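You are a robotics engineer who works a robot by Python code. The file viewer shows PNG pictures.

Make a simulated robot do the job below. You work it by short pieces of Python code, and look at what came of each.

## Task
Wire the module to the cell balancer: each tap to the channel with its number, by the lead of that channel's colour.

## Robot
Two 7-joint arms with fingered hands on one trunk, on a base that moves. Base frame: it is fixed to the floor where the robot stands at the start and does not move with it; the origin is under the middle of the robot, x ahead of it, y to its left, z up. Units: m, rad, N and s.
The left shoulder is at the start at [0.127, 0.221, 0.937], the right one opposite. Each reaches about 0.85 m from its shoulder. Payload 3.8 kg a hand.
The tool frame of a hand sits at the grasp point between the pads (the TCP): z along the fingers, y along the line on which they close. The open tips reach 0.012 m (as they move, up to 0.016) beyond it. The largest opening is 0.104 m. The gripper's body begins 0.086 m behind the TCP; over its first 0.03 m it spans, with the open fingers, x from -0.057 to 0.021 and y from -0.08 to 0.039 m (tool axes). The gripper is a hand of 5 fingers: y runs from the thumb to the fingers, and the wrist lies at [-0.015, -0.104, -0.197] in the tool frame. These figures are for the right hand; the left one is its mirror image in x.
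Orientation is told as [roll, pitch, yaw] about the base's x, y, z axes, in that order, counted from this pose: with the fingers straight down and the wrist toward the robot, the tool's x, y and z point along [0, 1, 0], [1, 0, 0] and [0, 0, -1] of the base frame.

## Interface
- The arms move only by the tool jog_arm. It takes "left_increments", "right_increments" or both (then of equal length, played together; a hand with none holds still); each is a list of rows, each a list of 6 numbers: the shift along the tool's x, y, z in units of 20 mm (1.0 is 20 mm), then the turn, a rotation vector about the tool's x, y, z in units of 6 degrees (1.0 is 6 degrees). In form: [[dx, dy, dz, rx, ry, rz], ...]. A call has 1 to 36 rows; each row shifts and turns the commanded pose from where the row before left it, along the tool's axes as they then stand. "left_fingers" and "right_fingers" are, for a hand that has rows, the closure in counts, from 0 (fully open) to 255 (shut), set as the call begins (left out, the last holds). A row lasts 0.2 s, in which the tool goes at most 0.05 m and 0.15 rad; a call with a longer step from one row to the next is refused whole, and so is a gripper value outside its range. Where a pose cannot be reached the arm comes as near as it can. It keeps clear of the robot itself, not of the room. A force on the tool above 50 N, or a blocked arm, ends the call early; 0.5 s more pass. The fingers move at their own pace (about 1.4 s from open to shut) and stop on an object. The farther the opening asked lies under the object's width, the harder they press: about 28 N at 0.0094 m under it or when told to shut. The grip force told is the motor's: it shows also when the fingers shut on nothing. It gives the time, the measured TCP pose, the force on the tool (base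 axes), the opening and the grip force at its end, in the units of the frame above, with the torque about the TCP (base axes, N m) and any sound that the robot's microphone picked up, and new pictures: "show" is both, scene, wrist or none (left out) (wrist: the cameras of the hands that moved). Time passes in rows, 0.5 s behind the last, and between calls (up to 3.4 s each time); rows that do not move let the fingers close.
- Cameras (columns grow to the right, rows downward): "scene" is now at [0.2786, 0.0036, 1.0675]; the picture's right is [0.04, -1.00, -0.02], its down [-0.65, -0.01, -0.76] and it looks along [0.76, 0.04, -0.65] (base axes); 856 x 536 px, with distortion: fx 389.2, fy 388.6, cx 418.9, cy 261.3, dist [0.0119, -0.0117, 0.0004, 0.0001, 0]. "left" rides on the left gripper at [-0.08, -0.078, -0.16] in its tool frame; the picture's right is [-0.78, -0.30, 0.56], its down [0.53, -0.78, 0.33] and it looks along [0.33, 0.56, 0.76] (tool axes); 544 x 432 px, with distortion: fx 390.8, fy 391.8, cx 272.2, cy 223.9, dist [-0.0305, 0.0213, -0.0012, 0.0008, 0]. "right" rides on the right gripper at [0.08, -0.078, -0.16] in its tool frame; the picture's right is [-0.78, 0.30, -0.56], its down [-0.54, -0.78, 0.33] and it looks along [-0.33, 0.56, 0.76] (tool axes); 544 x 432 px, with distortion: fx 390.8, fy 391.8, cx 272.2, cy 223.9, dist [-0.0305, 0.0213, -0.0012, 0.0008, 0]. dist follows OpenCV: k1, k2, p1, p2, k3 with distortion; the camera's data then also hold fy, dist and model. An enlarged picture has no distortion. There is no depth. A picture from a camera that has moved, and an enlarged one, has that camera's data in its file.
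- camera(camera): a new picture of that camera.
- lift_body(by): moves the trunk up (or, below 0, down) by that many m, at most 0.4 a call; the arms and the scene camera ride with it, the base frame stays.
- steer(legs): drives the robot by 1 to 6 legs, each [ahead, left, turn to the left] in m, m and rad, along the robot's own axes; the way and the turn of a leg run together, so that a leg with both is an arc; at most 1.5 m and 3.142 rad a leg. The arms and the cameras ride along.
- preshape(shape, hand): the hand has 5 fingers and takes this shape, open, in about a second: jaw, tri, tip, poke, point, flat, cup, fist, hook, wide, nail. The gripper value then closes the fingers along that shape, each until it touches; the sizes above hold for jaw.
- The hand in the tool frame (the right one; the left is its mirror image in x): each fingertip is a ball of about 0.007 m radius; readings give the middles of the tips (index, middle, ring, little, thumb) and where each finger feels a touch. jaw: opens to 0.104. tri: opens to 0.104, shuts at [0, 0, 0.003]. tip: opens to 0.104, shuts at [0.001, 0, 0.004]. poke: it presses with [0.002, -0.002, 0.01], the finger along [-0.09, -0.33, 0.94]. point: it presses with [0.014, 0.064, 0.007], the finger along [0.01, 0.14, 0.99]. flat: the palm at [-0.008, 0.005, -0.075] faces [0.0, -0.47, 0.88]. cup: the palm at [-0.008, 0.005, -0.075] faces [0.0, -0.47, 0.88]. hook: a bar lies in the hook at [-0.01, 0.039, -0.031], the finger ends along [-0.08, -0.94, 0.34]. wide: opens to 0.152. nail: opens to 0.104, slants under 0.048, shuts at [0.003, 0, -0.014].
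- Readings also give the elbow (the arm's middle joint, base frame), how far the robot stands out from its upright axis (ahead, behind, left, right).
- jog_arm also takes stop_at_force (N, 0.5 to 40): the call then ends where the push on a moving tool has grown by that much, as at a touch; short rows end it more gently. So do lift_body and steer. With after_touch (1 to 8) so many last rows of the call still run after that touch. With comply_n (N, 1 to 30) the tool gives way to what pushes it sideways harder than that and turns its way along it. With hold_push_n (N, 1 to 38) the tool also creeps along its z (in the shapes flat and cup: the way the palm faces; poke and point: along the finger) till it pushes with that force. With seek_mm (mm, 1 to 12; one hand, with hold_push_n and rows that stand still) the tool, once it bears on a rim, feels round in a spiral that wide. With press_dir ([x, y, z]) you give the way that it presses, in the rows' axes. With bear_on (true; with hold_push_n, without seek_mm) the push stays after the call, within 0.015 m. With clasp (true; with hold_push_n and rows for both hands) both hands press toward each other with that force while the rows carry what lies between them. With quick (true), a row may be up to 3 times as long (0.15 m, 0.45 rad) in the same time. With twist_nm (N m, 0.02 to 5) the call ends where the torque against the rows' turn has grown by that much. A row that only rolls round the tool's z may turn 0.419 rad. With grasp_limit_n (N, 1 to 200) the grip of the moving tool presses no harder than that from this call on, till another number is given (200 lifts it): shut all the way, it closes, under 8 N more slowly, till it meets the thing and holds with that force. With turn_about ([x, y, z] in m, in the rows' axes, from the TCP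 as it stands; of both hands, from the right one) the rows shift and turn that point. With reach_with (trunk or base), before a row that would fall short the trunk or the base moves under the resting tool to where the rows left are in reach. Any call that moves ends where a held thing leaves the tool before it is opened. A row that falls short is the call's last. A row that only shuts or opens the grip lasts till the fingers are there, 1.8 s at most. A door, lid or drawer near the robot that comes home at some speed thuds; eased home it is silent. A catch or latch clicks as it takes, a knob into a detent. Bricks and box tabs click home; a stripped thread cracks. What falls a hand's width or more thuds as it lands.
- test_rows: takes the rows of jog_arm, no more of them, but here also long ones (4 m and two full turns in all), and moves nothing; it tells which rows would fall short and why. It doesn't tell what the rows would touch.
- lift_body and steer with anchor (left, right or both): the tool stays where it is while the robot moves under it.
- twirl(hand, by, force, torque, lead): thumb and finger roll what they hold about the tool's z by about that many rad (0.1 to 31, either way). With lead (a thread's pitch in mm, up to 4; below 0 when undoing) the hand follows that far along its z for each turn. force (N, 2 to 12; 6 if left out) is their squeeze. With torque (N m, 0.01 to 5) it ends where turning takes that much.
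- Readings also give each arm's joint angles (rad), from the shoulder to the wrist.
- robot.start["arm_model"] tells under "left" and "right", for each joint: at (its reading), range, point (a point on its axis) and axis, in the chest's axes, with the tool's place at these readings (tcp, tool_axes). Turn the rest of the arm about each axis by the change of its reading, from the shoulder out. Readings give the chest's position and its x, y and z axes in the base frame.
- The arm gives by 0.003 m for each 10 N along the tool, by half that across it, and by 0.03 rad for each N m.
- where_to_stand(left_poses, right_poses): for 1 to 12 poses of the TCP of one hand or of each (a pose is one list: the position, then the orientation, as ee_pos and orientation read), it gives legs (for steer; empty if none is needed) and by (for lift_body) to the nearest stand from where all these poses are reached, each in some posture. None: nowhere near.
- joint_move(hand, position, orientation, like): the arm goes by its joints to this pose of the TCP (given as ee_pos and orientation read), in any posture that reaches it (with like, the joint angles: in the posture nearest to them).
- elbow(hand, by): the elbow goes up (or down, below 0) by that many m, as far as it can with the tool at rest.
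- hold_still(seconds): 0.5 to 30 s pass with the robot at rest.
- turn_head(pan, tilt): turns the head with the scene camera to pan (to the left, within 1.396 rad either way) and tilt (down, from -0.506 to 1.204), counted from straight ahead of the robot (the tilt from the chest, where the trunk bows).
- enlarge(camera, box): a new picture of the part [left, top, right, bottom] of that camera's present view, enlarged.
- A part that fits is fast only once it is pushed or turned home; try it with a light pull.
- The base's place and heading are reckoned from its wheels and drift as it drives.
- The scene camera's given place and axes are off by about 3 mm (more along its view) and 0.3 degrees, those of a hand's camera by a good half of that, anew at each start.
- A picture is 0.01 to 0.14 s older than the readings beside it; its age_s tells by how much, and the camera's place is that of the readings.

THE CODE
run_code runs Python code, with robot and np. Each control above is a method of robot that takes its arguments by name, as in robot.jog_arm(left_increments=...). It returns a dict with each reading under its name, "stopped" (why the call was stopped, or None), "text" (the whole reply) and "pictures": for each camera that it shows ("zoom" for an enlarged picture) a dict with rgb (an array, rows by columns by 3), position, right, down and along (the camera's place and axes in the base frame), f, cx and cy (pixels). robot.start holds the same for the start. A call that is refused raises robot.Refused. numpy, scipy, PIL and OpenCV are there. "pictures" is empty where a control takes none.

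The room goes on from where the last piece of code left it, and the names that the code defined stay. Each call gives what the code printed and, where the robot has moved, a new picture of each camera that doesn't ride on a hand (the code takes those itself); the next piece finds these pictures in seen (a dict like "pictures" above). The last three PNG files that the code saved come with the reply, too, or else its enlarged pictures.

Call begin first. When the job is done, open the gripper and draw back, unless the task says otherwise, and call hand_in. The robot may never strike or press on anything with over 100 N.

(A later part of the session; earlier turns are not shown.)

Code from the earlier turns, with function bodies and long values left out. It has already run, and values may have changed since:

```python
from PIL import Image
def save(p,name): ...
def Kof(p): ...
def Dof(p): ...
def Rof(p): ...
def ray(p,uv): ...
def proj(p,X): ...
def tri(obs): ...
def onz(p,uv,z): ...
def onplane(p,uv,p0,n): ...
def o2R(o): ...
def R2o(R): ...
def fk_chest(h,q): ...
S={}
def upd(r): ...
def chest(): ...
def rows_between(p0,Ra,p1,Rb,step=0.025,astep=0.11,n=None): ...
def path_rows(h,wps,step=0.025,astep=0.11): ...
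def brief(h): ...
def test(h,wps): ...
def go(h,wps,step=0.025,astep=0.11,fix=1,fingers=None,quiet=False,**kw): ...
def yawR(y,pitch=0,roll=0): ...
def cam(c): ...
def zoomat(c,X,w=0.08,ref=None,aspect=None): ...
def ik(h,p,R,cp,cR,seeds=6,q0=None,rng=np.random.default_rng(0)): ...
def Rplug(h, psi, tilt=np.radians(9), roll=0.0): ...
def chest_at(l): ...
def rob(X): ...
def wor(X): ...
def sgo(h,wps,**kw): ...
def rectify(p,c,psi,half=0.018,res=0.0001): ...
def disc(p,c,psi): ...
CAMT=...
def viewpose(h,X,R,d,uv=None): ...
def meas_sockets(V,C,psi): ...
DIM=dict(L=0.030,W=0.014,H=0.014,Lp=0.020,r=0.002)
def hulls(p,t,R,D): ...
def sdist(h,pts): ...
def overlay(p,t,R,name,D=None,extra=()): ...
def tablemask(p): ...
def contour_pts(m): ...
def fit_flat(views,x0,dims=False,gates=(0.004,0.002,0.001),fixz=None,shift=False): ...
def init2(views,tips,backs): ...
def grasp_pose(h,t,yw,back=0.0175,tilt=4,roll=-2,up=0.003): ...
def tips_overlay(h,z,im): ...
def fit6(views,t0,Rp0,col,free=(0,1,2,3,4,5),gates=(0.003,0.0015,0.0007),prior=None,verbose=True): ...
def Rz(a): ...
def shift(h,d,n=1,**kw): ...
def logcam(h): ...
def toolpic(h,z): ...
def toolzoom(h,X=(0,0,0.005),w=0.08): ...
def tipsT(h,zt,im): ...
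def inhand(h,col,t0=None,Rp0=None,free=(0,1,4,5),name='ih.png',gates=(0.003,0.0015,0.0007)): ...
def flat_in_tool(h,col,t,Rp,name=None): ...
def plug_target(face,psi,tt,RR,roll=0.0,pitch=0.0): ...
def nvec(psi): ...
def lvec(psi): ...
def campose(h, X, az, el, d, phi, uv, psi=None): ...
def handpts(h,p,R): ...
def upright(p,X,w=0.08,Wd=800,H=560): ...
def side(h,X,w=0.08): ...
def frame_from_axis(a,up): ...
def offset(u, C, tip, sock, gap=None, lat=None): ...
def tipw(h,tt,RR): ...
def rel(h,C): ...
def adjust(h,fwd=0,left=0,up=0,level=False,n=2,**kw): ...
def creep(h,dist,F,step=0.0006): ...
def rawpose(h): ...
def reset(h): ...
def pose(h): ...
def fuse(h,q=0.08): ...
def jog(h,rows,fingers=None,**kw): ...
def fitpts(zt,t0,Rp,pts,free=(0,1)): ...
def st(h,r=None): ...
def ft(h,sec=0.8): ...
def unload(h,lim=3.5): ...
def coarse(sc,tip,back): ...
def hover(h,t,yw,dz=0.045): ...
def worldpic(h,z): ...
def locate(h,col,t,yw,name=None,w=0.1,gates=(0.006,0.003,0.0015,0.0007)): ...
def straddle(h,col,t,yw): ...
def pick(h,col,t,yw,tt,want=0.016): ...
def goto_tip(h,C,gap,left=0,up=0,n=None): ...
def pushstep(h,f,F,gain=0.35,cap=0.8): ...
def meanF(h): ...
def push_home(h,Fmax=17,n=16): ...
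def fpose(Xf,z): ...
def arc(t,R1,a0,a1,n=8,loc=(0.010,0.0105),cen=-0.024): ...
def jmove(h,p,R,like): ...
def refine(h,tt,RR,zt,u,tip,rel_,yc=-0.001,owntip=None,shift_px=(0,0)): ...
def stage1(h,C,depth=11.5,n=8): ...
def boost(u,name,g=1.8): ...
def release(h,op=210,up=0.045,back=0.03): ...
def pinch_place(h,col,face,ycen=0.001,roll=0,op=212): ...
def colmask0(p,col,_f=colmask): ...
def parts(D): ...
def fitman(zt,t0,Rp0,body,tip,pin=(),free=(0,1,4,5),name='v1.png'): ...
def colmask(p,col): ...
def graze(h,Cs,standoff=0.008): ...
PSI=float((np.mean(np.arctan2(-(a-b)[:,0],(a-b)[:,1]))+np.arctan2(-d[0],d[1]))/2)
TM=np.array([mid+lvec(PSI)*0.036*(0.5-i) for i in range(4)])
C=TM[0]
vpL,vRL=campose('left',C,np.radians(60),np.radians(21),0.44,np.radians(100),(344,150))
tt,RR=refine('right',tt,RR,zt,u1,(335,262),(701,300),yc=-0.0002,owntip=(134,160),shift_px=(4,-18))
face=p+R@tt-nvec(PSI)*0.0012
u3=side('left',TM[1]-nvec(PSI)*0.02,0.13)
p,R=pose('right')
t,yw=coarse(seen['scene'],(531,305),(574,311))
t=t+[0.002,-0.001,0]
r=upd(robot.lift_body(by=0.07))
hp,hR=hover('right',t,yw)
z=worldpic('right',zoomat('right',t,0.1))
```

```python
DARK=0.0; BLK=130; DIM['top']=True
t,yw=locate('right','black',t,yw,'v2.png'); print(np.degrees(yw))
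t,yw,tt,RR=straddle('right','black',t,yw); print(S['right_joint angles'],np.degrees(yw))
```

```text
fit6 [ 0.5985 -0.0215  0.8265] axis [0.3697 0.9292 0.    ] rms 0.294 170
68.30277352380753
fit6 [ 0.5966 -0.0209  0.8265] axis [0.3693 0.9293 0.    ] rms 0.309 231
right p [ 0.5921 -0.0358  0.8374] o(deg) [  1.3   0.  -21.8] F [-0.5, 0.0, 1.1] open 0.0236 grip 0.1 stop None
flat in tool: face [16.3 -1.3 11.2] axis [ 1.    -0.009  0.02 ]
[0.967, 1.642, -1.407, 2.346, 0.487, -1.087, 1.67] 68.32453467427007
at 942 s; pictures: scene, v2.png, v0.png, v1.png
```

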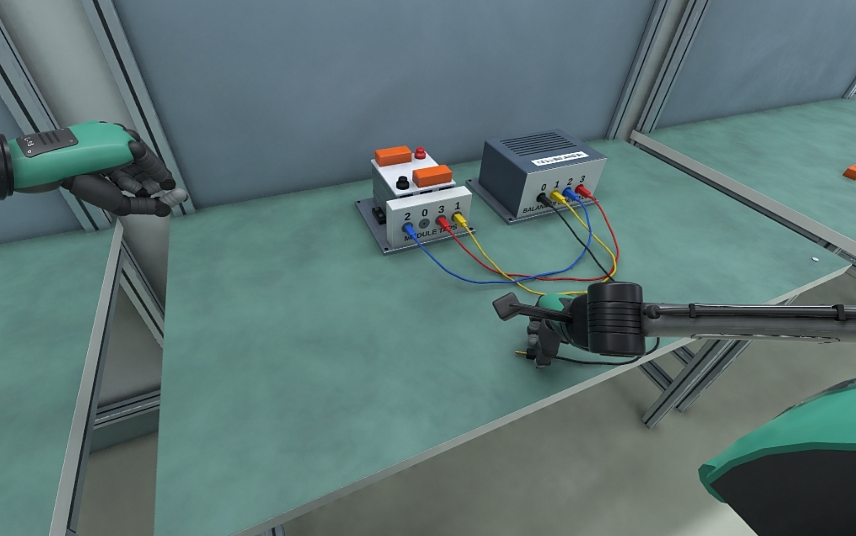

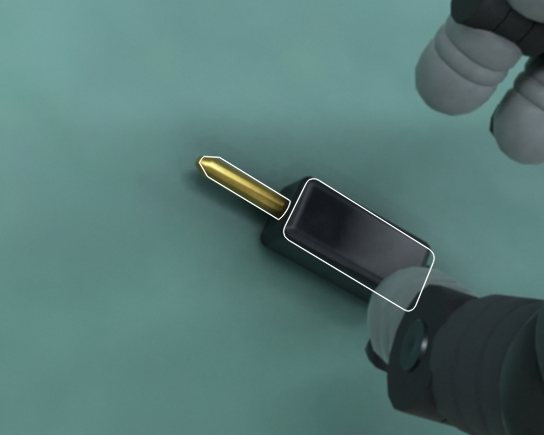

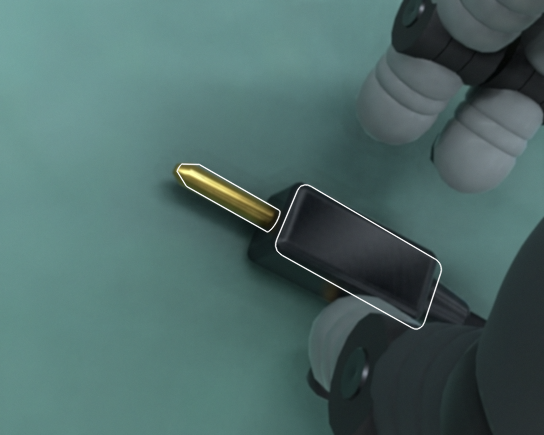

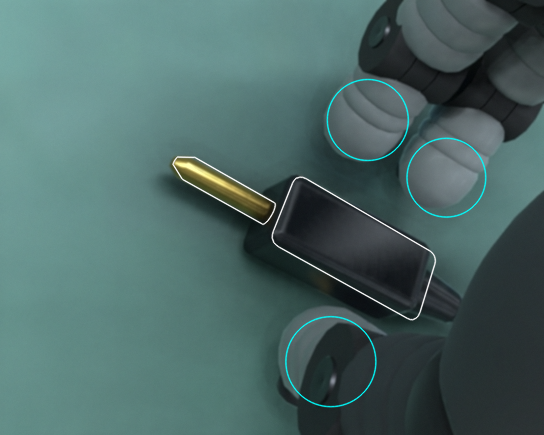

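```python
tt,RR,zt=pick('right','black',t,yw,tt,want=0.016)
if zt is not None: boost(zt,'v2.png',1.8)
```

```text
[ 0.5953 -0.0367  0.8322] [None, [-0.013, 0.0146, 0.0116], None, None, None]
[ 0.5939 -0.0345  0.8311] [-0.9, 0.0, 3.2] [[0.0055, 0.0182, 0.0115], [-0.0133, 0.0137, 0.0117], None, None, [0.0029, -0.02, 0.0126]]
[ 0.5938 -0.0343  0.8313] 0.0082 6.2 [[0.0069, 0.0076, 0.0074], [-0.0094, 0.0054, 0.0033], None, None, [0.0, -0.0076, 0.0016]]
flat in tool: face [15.6 -1.3  5.9] axis [ 0.996 -0.086  0.023]
right p [ 0.5942 -0.0351  0.8709] o(deg) [  1.3   0.  -21.8] F [0.5, -0.4, -0.2] open 0.0082 grip 6.2 stop None
[[0.009, 0.0045, 0.0042], [-0.009, 0.0055, 0.0025], None, None, [0.0009, -0.0078, 0.0026]]
in hand: face [14.9 -1.8  6.2] tip [32.8 -2.8  4.9] axis [ 0.996 -0.059 -0.074]
at 952 s; pictures: scene, v0.png, v1.png, v2.png
```

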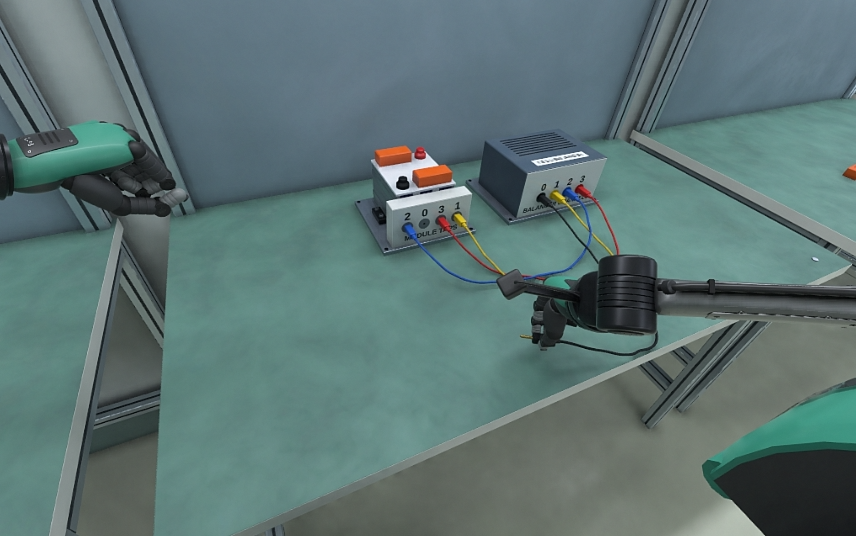

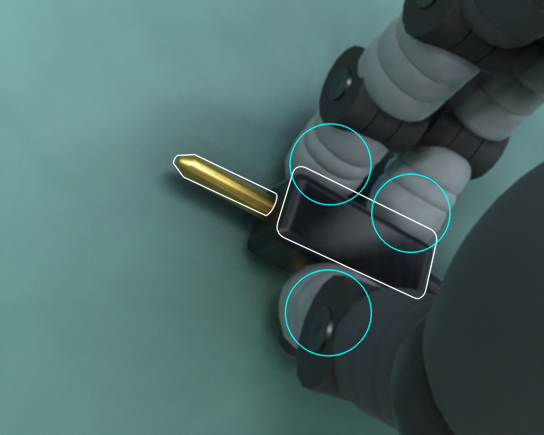

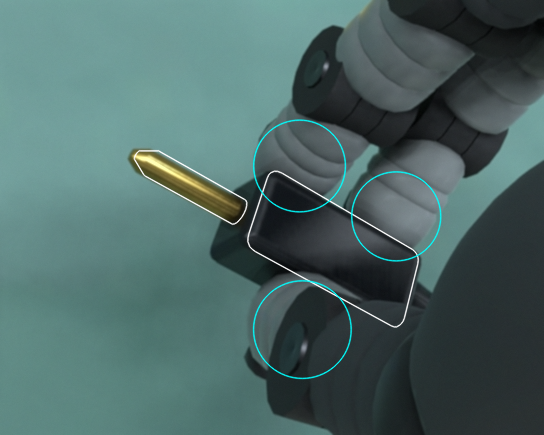

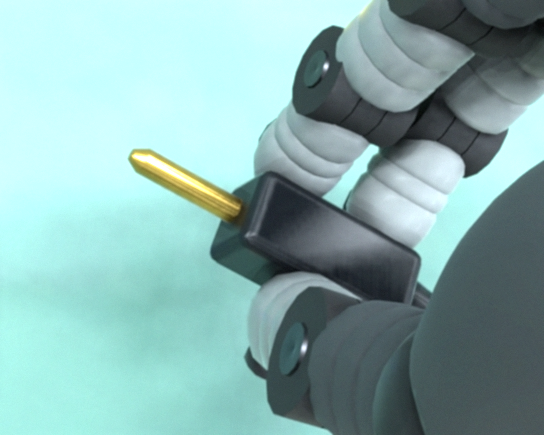

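```python
DIM['top']=False
tt,RR=fitman(zt,tt,RR,[(270,172),(320,195),(380,229),(420,256),(212,255),(250,280),(240,186)],(129,155),name='v0.png')
C=TM[1]
r=sgo('right',[(np.array([0.69,0.03,0.905]),yawR(-0.8))],step=0.012,astep=0.05,fix=0)
r=upd(robot.lift_body(by=-0.07,anchor='both')); reset('left'); reset('right'); print(r['stopped'],S['trunk travel left (down, up)'],S['right_joint angles']); jog('right',[[0]*6]*2); brief('right'); brief('left')
tp,tR=plug_target(C-nvec(PSI)*(0.018+0.030),PSI,tt,RR,roll=np.radians(-7)); print(tp,np.degrees(R2o(tR)),tR[:,1])
sgo('right',[(tp-nvec(PSI)*0.04+[0,0,0.035],tR),(tp+[0,0,0.02],tR)],step=0.01,astep=0.05,fix=0)
print(S['right_joint angles'],S['right_elbow'])
zt,z=toolzoom('right',(0.01,0,0.005)); overlay(dict(zt,rgb=np.clip(zt['rgb']*1.8,0,255)),tt,RR,'v1.png')
```

```text
manual fit [15.1 -2.1  6.2] [ 0.999 -0.038  0.007] [-0.8  0.7  0.3 -2.  -1.8 -1.  -0.9  1.   0.   0.   0.   0.1 -0. ]
right p [0.6901 0.0295 0.9057] o(deg) [ -0.3   0.1 -45.9] F [-0.3, -0.5, -0.2] open 0.0077 grip 6.3 stop None
None [-0.185, 0.271] [1.337, 1.169, -1.096, 2.145, 0.831, -1.894, 1.742]
right p [0.6902 0.0284 0.906 ] o(deg) [ -0.2  -0.1 -45.7] F [0.2, 0.3, -0.4] open 0.0075 grip 5.9 stop None
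left p [0.7237 0.4257 1.0628] o(deg) [  8.9 -28.8 -61.5] F [-0.5, 0.1, -1.2] open 0.0003 grip 0.0 stop None
[0.832  0.0614 0.8799] [  0.6885  -7.285  -80.8702] [ 0.1574 -0.9794  0.1268]
right p [0.8314 0.0613 0.8999] o(deg) [  0.5  -7.  -80.8] F [-0.1, 0.9, -0.4] open 0.0095 grip 6.0 stop None
[1.805, 0.531, -1.723, 1.148, 1.014, -1.901, 2.119] [0.5427, -0.0244, 1.1128]
at 961 s; pictures: scene, v0.png, v1.png
```

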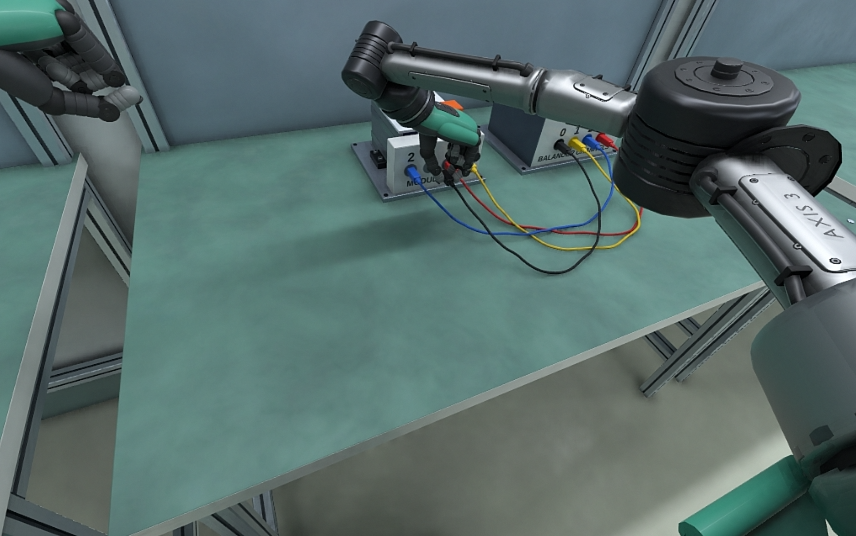

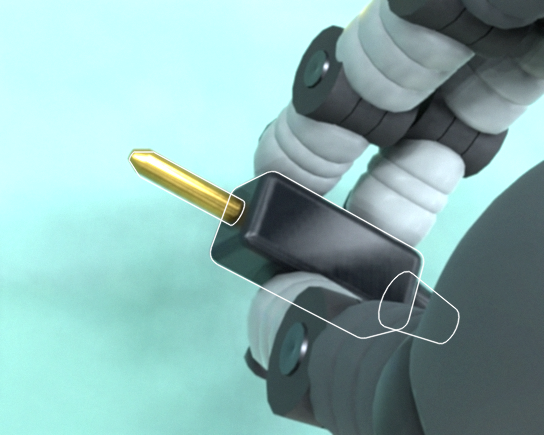

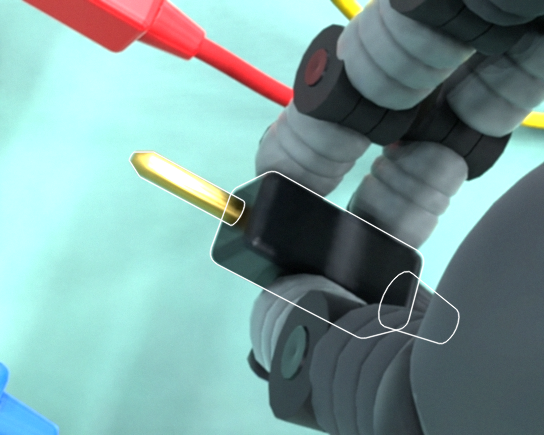

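```python
r=upd(robot.elbow(hand='right',by=0.03)); print(S['right_joint angles'],r['stopped']); fuse('right',0.5)
go('right',[(tp,tR)],step=0.004,fix=0,stop_at_force=3)
vpL,vRL=campose('left',C,np.radians(60),np.radians(23),0.44,np.radians(100),(344,150))
sgo('left',[(vpL,vRL)],fix=0)
jog('right',[[0]*6]*2)
zt,z=toolzoom('right',(0.01,0,0.005)); overlay(dict(zt,rgb=np.clip(zt['rgb']*1.8,0,255)),tt,RR,'v1.png')
u1=side('left',C-nvec(PSI)*0.042,0.11); 
p,R=pose('right'); overlay(dict(u1,rgb=np.clip(u1['rgb']*1.8,0,255)),p+R@tt,R@RR,'v2.png',extra=TM); boost(u1,'v0.png',2.0); print(proj(u1,C))
```

```text
[1.946, 0.497, -1.97, 1.152, 1.216, -1.801, 2.171] None
right p [0.8324 0.0617 0.8799] o(deg) [  0.9  -7.7 -80.8] F [0.4, -0.8, -0.5] open 0.0095 grip 5.9 stop None
left p [0.7806 0.3094 0.9495] o(deg) [  7.8 -27.  -60.8] F [-0.3, -0.4, 0.1] open 0.0003 grip 0.1 stop None
[132.6257 230.0043]
at 966 s; pictures: scene, v1.png, v2.png, v0.png
```

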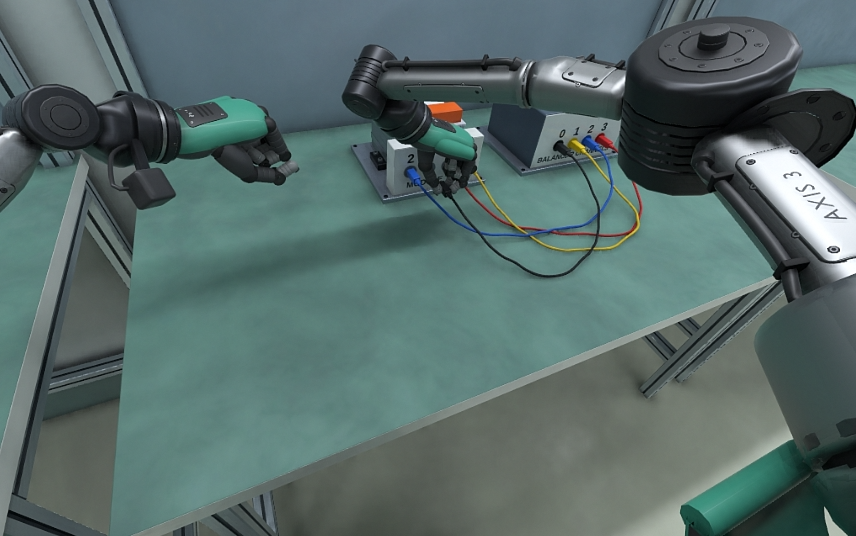

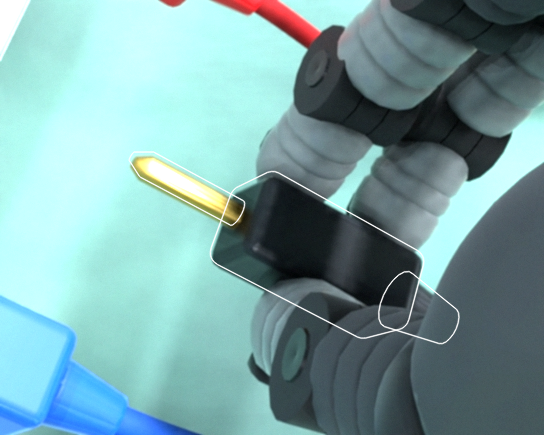

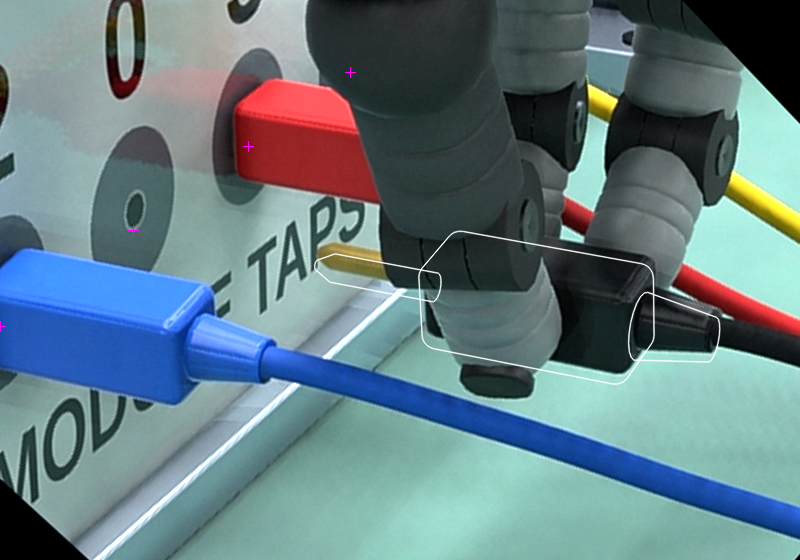

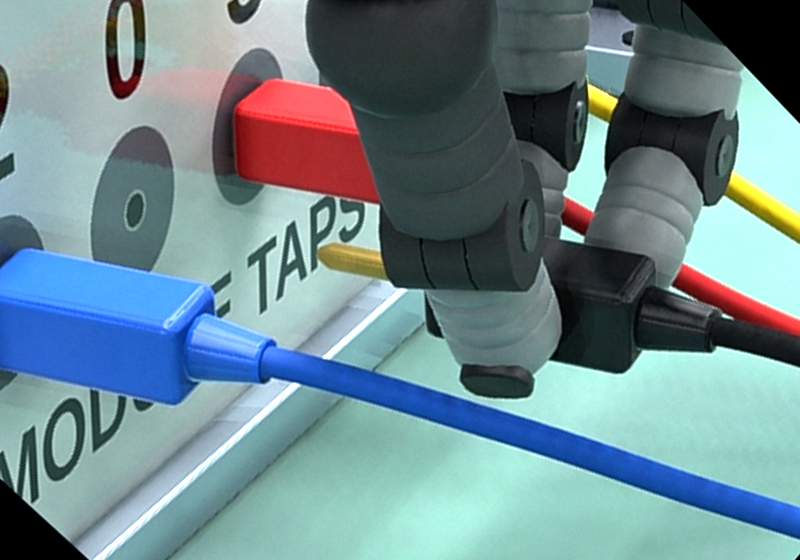

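```python
tt,RR=refine('right',tt,RR,zt,u1,(317,254),(718,330),yc=-0.0015,owntip=(131,161),shift_px=(2,-12))
print(offset(u1,C,(317,254),(134,210),lat=0)); rel('right',C)
goto_tip('right',C,15,up=0.7); rel('right',C)
goto_tip('right',C,5,up=0.7); rel('right',C)
u2=side('left',C-nvec(PSI)*0.005,0.045); boost(u2,'v0.png',2.0); print(S['right_joint angles'])
```

```text
refined face [15.1 -2.7  5.6] axis [ 0.998 -0.066 -0.013] res [ 0.1  0.3  0.  -0.4  0.4 -0.  -0.1 -0.2 -0.3  0. ] | world yaw 1.7 pitch 1.0
[29.0129  0.     -1.5645]
model: gap 29.3 left 1.5 up 0.8  yaw 1.7 pitch 1.0 F(fwd,left,up) [-1.3  0.1 -0.3] open 0.0095 | 
model: gap 15.0 left -0.1 up 0.6  yaw 0.0 pitch -0.1 F(fwd,left,up) [ 0.1 -0.2  0.3] open 0.0089 | 
model: gap 4.9 left 0.0 up 0.4  yaw -0.0 pitch -0.1 F(fwd,left,up) [-0.5  0.3  0.3] open 0.0089 | 
[1.861, 0.351, -1.983, 0.866, 1.22, -1.752, 2.084]
at 967 s; pictures: scene, v0.png
```

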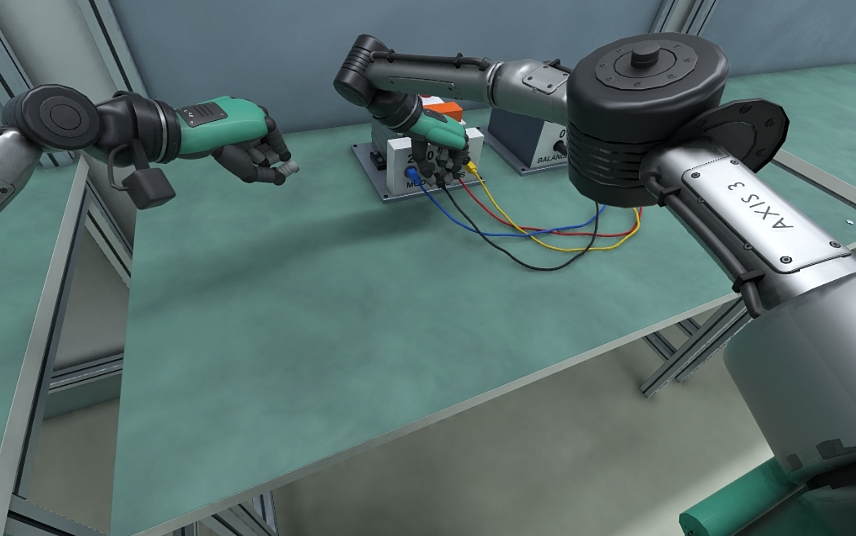

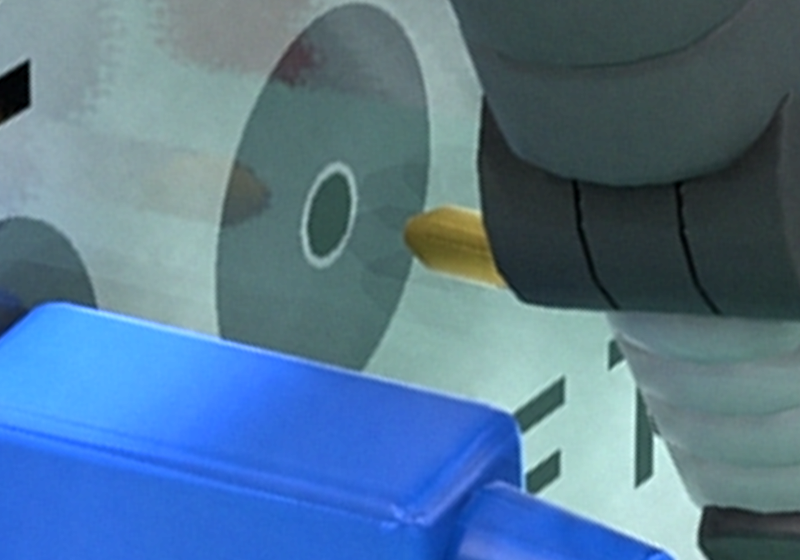

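```python
adjust('right',left=0.9,up=0.45)
r=creep('right',0.010,2.5); rel('right',C); print(r.get('right_touch'))
u3=side('left',C-nvec(PSI)*0.02,0.08); boost(u3,'v0.png',1.8)
p,R=pose('right'); d=(p+R@(tt+RR[:,0]*0.018)-C)@nvec(PSI)*1000
if d>3 and not r['stopped']:
    stage1('right',C,depth=10.8)
    u3=side('left',C-nvec(PSI)*0.02,0.08); boost(u3,'v1.png',1.8)
print(S['right_joint angles'])
```

```text
model: gap -5.2 left 0.1 up 1.0  yaw -0.1 pitch -0.2 F(fwd,left,up) [-1.5 -0.2  0.3] open 0.0088 | 
[[0.0082, 0.0039, 0.0035], [-0.0094, 0.0051, 0.0039], None, None, [-0.0007, -0.008, 0.003]]
[-2.2 -0.2 -0.1] 7.0 0.0088 
[-3.8  0.2  0.2] 7.2 0.0086 
[-2.1  0.4  0. ] 9.4 0.0081 
[-2.7  0.9  0.4] 12.0 0.0083 
[[0.0077, 0.0051, 0.0036], [-0.0092, 0.0055, 0.0028], None, None, [0.0001, -0.0076, 0.0034]]
[1.822, 0.26, -1.972, 0.682, 1.208, -1.721, 2.0]
at 979 s; pictures: scene, v0.png, v1.png
```

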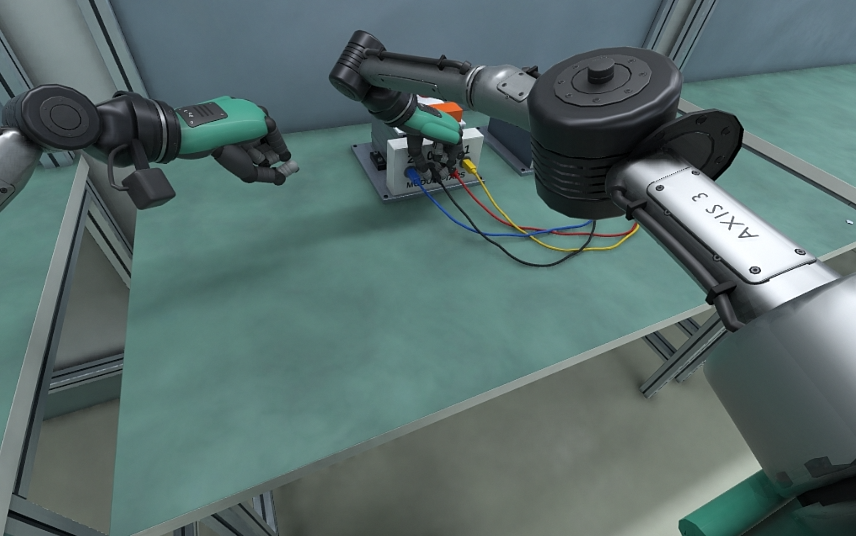

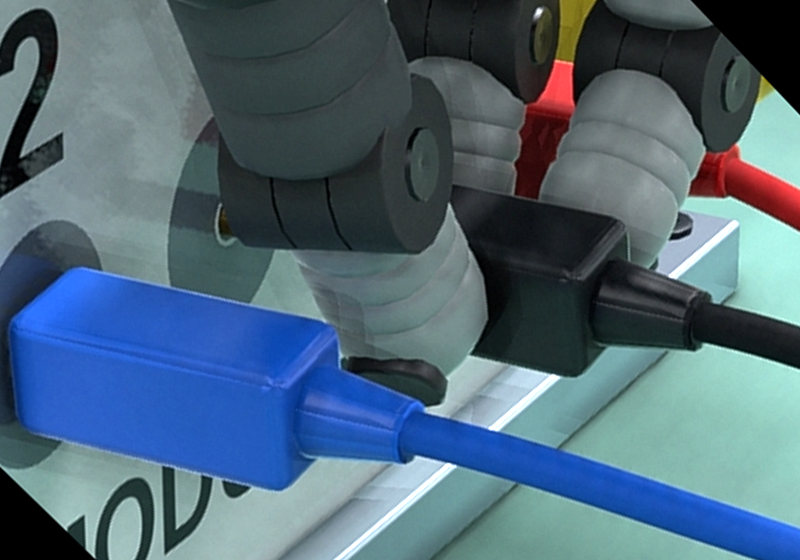

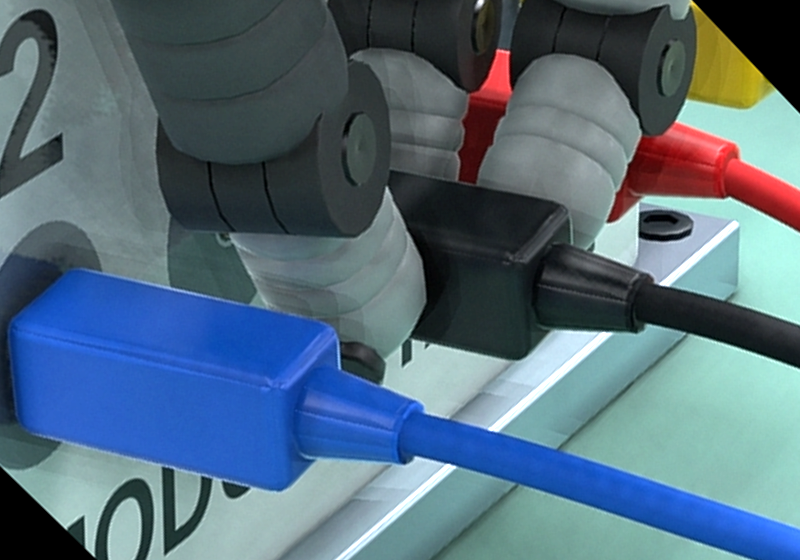

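```python
BLK=130; DARK=0.55
p,R=pose('right'); face=p+R@tt-nvec(PSI)*0.001; print(Rz(PSI).T@(face-C)*1000); face[2]=0.875
release('right',op=216)
f2=pinch_place('right','black',face,ycen=0.0,roll=7,op=216)
u3=side('left',C-nvec(PSI)*0.028,0.08); boost(u3,'v2.png',1.6)
```

```text
[-8.0017 -0.1007  1.5203]
tcp [0.8716 0.0691 0.881 ] F(fwd,left,up) [-0.5 -0.4 -0.4] open 0.0142 grip 0.1 |  
   touch None
fit6 [0.8873 0.0738 0.8749] axis [0.9854 0.1704 0.0033] rms 0.335 266
  moved [ 1.4212  0.6926 -0.085 ] yaw -1.5
fit6 [0.8877 0.0729 0.875 ] axis [ 0.9802  0.198  -0.0002] rms 0.32 246
  moved [ 1.6391 -0.2753  0.0338] yaw 0.1
at 992 s; pictures: scene, v0.png, v1.png, v2.png
```

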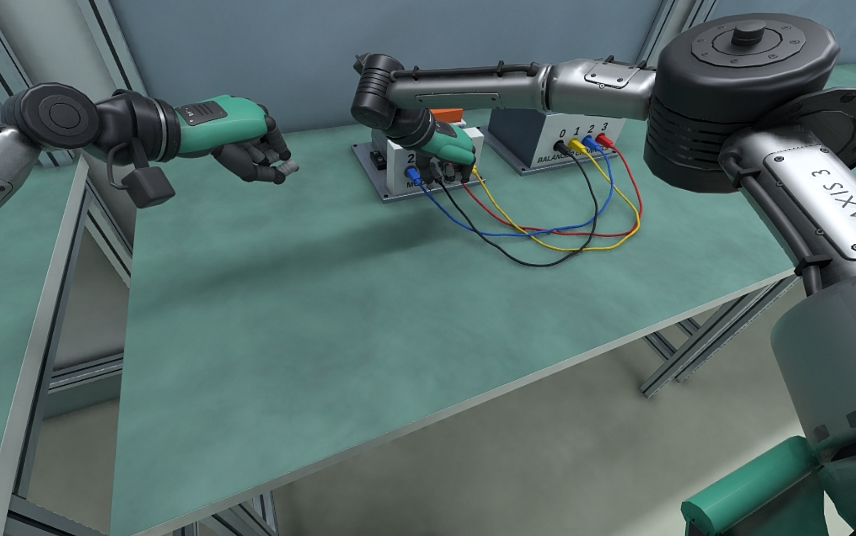

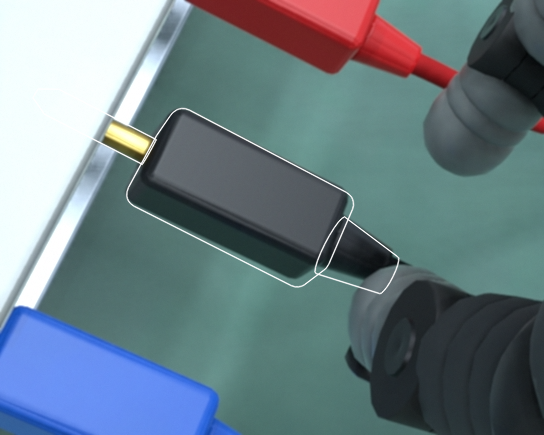

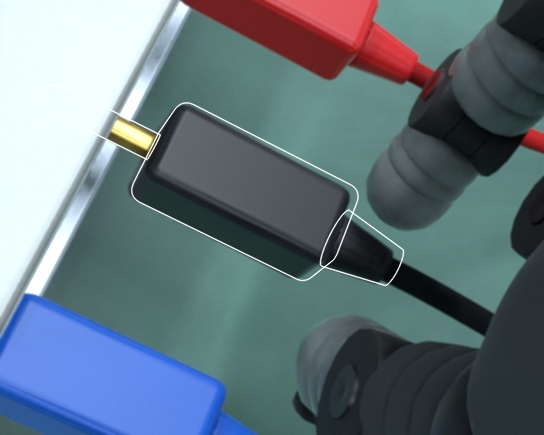

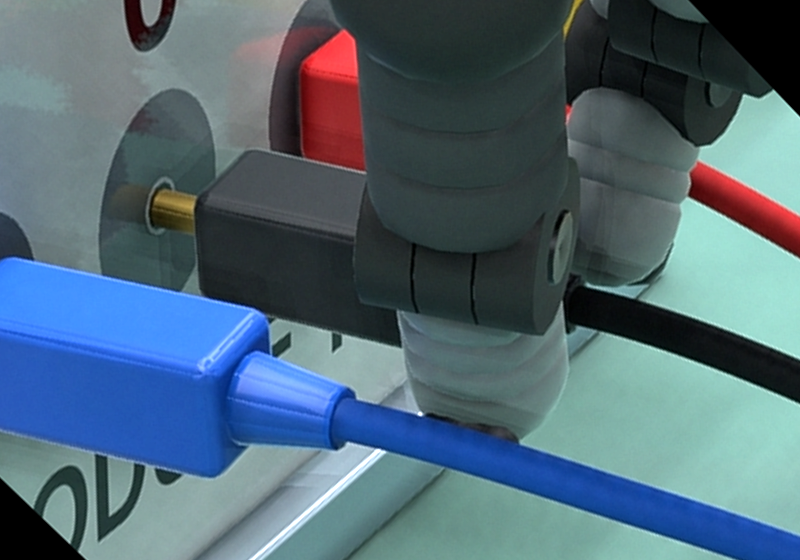

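```python
push_home('right',n=26)
u3=side('left',C-nvec(PSI)*0.015,0.08); boost(u3,'v2.png',1.8)
```

```text
tcp [0.8482 0.0659 0.879 ] F(fwd,left,up) [ 0.2 -0.9  1.1] open 0.0 grip 4.8 |  
   touch [[0.0017, 0.0037, 0.0067], None, None, None, [0.0004, -0.0021, 0.0062]]
[-2.9 -0.2  1.2] [0.5 0.1 1.1] 
[-4.5 -0.6  1.5] [ 1.8 -0.5  1.9] 
[-6.6  0.2  1.8] [ 4.4 -1.2  1.5] 
[-8.7 -0.2  1.6] [ 3.8 -0.6  2.9] 
[-10.6  -0.3   1.4] [ 4.5 -1.1  2.2] 
[-10.9   0.4   1.2] [ 5.7 -2.1  2.6] 
[-11.5   0.2   1.1] [ 6.3 -1.1  4.7] 
[-8.  -0.2  0.7] [ 9.4 -1.   4.6] 
[-10.2   0.1   1. ] [10.3 -0.9  4.6] 
[-9.8 -0.4  0.8] [10.4 -0.7  4.7] 
[-12.1   0.2   0.6] [10.6 -0.7  4.8] 
[-13.4   0.1   0.4] [10.5 -1.8  5.1] 
[-13.3  -0.1   0.5] [10.5 -1.7  5.1] 
[-15.9   0.1   0.8] [10.6 -1.8  5.1] 
[-16.5   0.3   0.5] [10.8 -1.8  5.3] 
[[0.0039, 0.0061, 0.0046], None, None, None, [-0.0008, -0.002, 0.0059]]
at 1020 s; pictures: scene, v2.png
```

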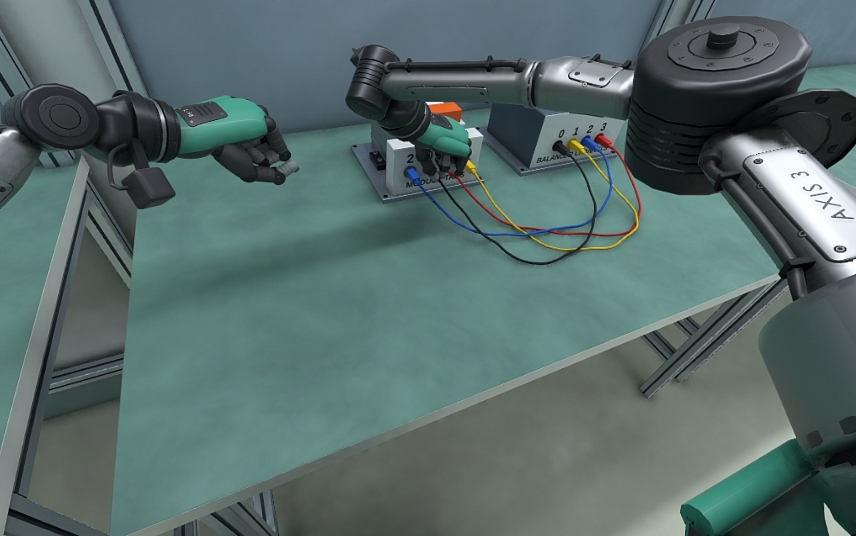

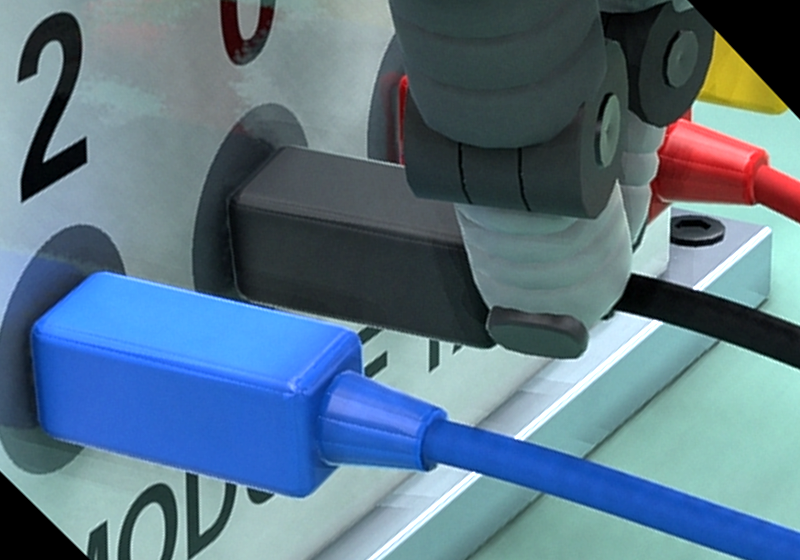

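```python
release('right',op=218,up=0.05,back=0.01)
u3=side('left',TM[1:3].mean(0)-nvec(PSI)*0.018,0.14); boost(u3,'v0.png',1.4)
sgo('left',[(vpL+[-0.1,0.15,0.12],vRL)],fix=0)
for i,z in enumerate(graze('right',TM,0.012)): Image.fromarray(np.clip(z['rgb']*1.0,0,255).astype(np.uint8)).resize((816,652),Image.BICUBIC).save('v%d.png'%(i+1))
```

```text
tcp [0.8552 0.0677 0.8841] F(fwd,left,up) [ 0.8 -0.3 -0.1] open 0.0184 grip 0.1 |  
   touch None
left p [0.6821 0.4597 1.0682] o(deg) [  8.2 -27.1 -61. ] F [-0.9, -0.7, 0.3] open 0.0003 grip 0.3 stop None
right p [0.8367 0.0365 0.9518] o(deg) [ 10.1  -0.2 -78.8] F [-0.3, 1.2, -0.1] open 0.0184 grip 0.1 stop None
at 1031 s; pictures: scene, v0.png, v1.png, v2.png
```

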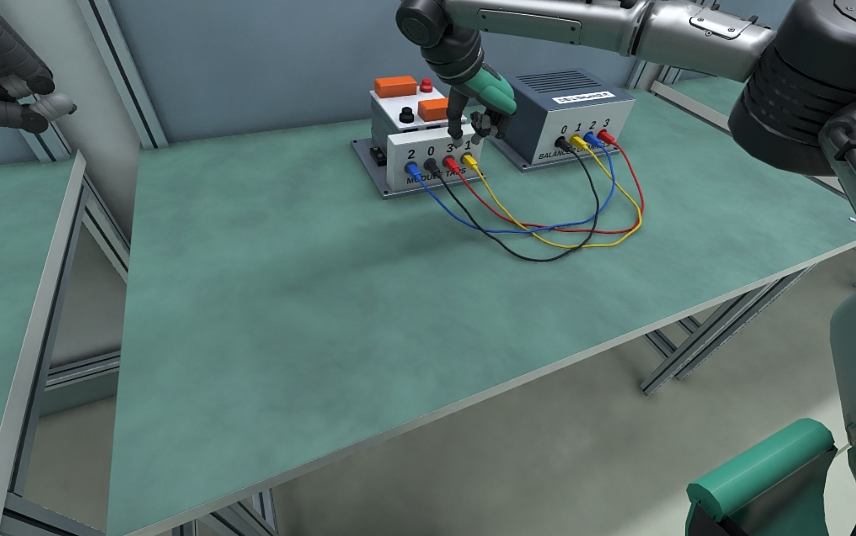

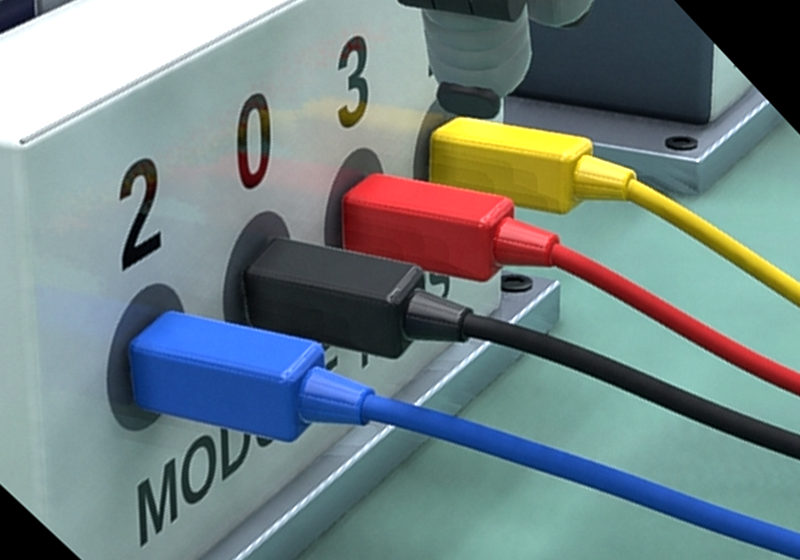

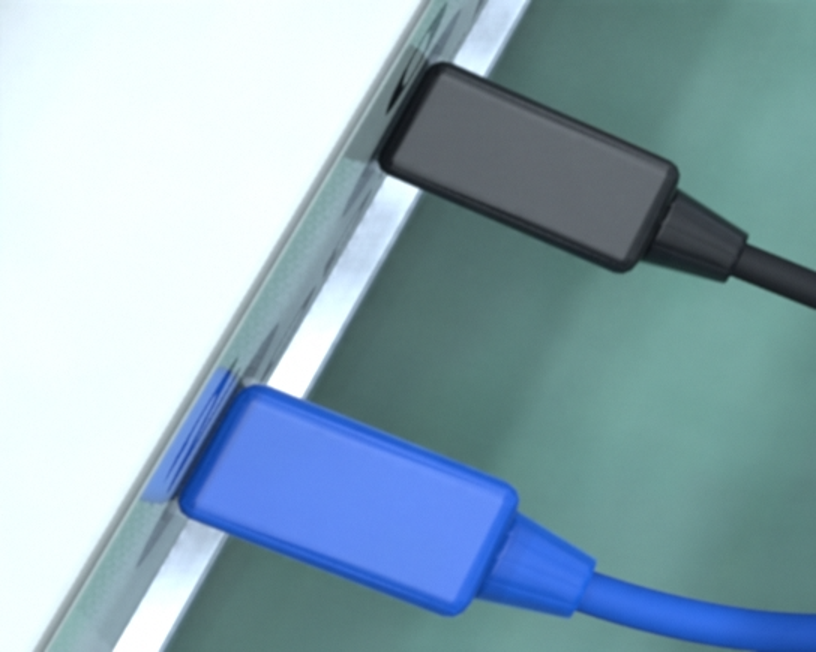

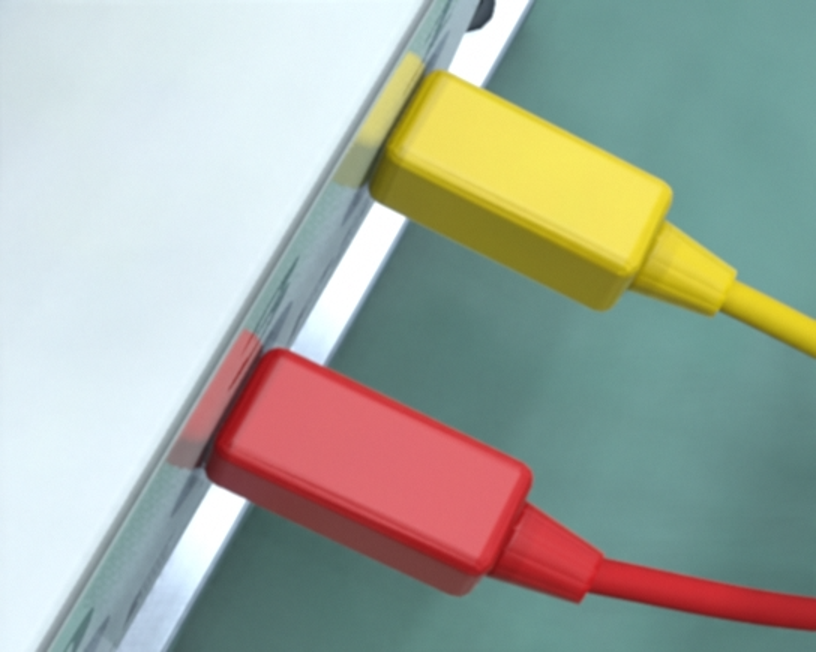

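```python
sc=cam('scene')
Bc=np.array([TM[3]-lvec(PSI)*(0.212+0.036*i) for i in range(4)]); print(proj(sc,Bc))
R=Rplug('right',PSI,np.radians(10),0)
camp=Bc[0]-nvec(PSI)*0.02+[0,0,0.27]+lvec(PSI)*0.03
p=camp-R@CAMT['right'][0]; print(p,rob(p))
sgo('right',[(p,R)],fix=0)
for k in (0,2):
    z=zoomat('right',Bc[k:k+2].mean(0)-nvec(PSI)*0.012,0.09); Image.fromarray(z['rgb']).resize((816,652),Image.BICUBIC).save('v%d.png'%k)
```

```text
[[559.6368 140.4927]
 [573.8402 137.9691]
 [587.6186 135.5223]
 [600.9892 133.1497]]
[ 0.8894 -0.2648  0.972 ] [ 0.6299 -0.6405  0.972 ]
right p [ 0.8897 -0.2651  0.971 ] o(deg) [ 10.    0.1 -78.8] F [-0.1, -0.2, -0.8] open 0.0184 grip 0.0 stop None
at 1034 s; pictures: scene, v0.png, v2.png
```

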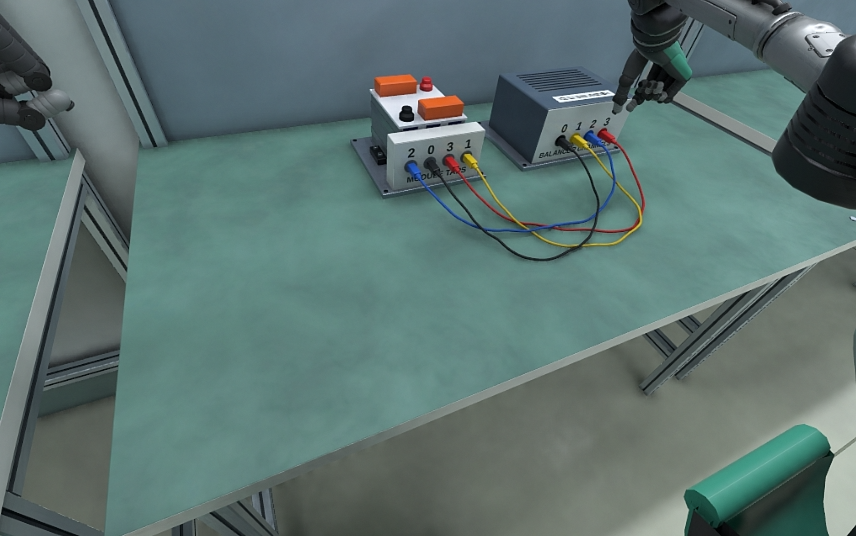

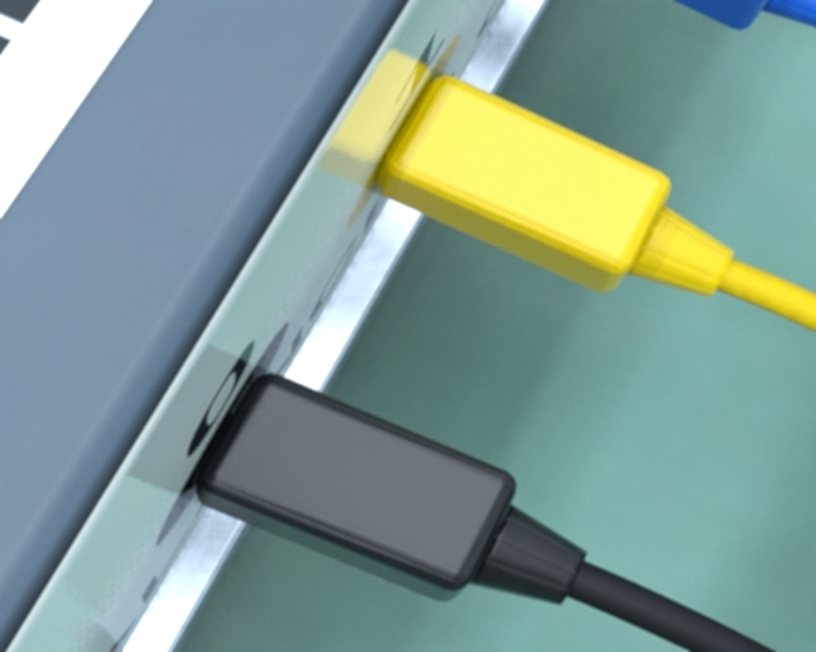

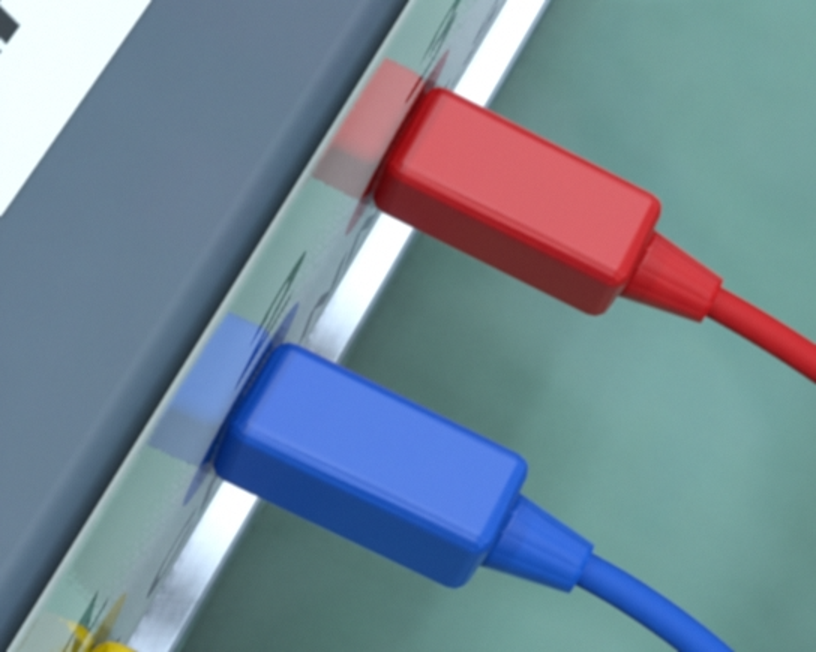

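```python
p,R=pose('right')
sgo('right',[(p-nvec(PSI)*0.07+[0,0,0.05],R),(wor([0.48,-0.42,1.1]),yawR(PSI-0.2))],fix=0)
sgo('left',[(wor([0.5,0.33,1.1]),yawR(PSI+0.2))],fix=0)
for h in ['left','right']:
    upd(robot.preshape(shape='jaw',hand=h)); jog(h,[[0]*6]*8,fingers=0,grasp_limit_n=200); brief(h)
r=upd(robot.steer(legs=[[-0.15,-0.15,0]])); print(r['stopped'])
upd(robot.hold_still(seconds=5))
r=upd(robot.turn_head(pan=-0.3,tilt=0.45))
z=zoomat('scene',(TM[0]+Bc[3])/2-nvec(PSI)*0.07,0.62); save(z,'v0.png')
```

```text
right p [ 0.7029 -0.0743  1.1007] o(deg) [ 0.1 -0.2 -0.1] F [-0.1, -0.4, 0.3] open 0.0184 grip 0.1 stop None
left p [0.592  0.668  1.0999] o(deg) [ 0.1 -0.1 22.8] F [-0.3, -0.8, -0.6] open 0.0003 grip 0.0 stop None
left p [0.5918 0.6679 1.0997] o(deg) [ 0.2 -0.2 22.6] F [1.6, -0.3, -0.1] open 0.1029 grip 0.1 stop None
right p [ 0.7033 -0.0745  1.1005] o(deg) [ 0.  -0.2 -0.1] F [-1.1, -0.2, -0.6] open 0.1036 grip 0.1 stop None
None
at 1056 s; pictures: scene, v0.png
```

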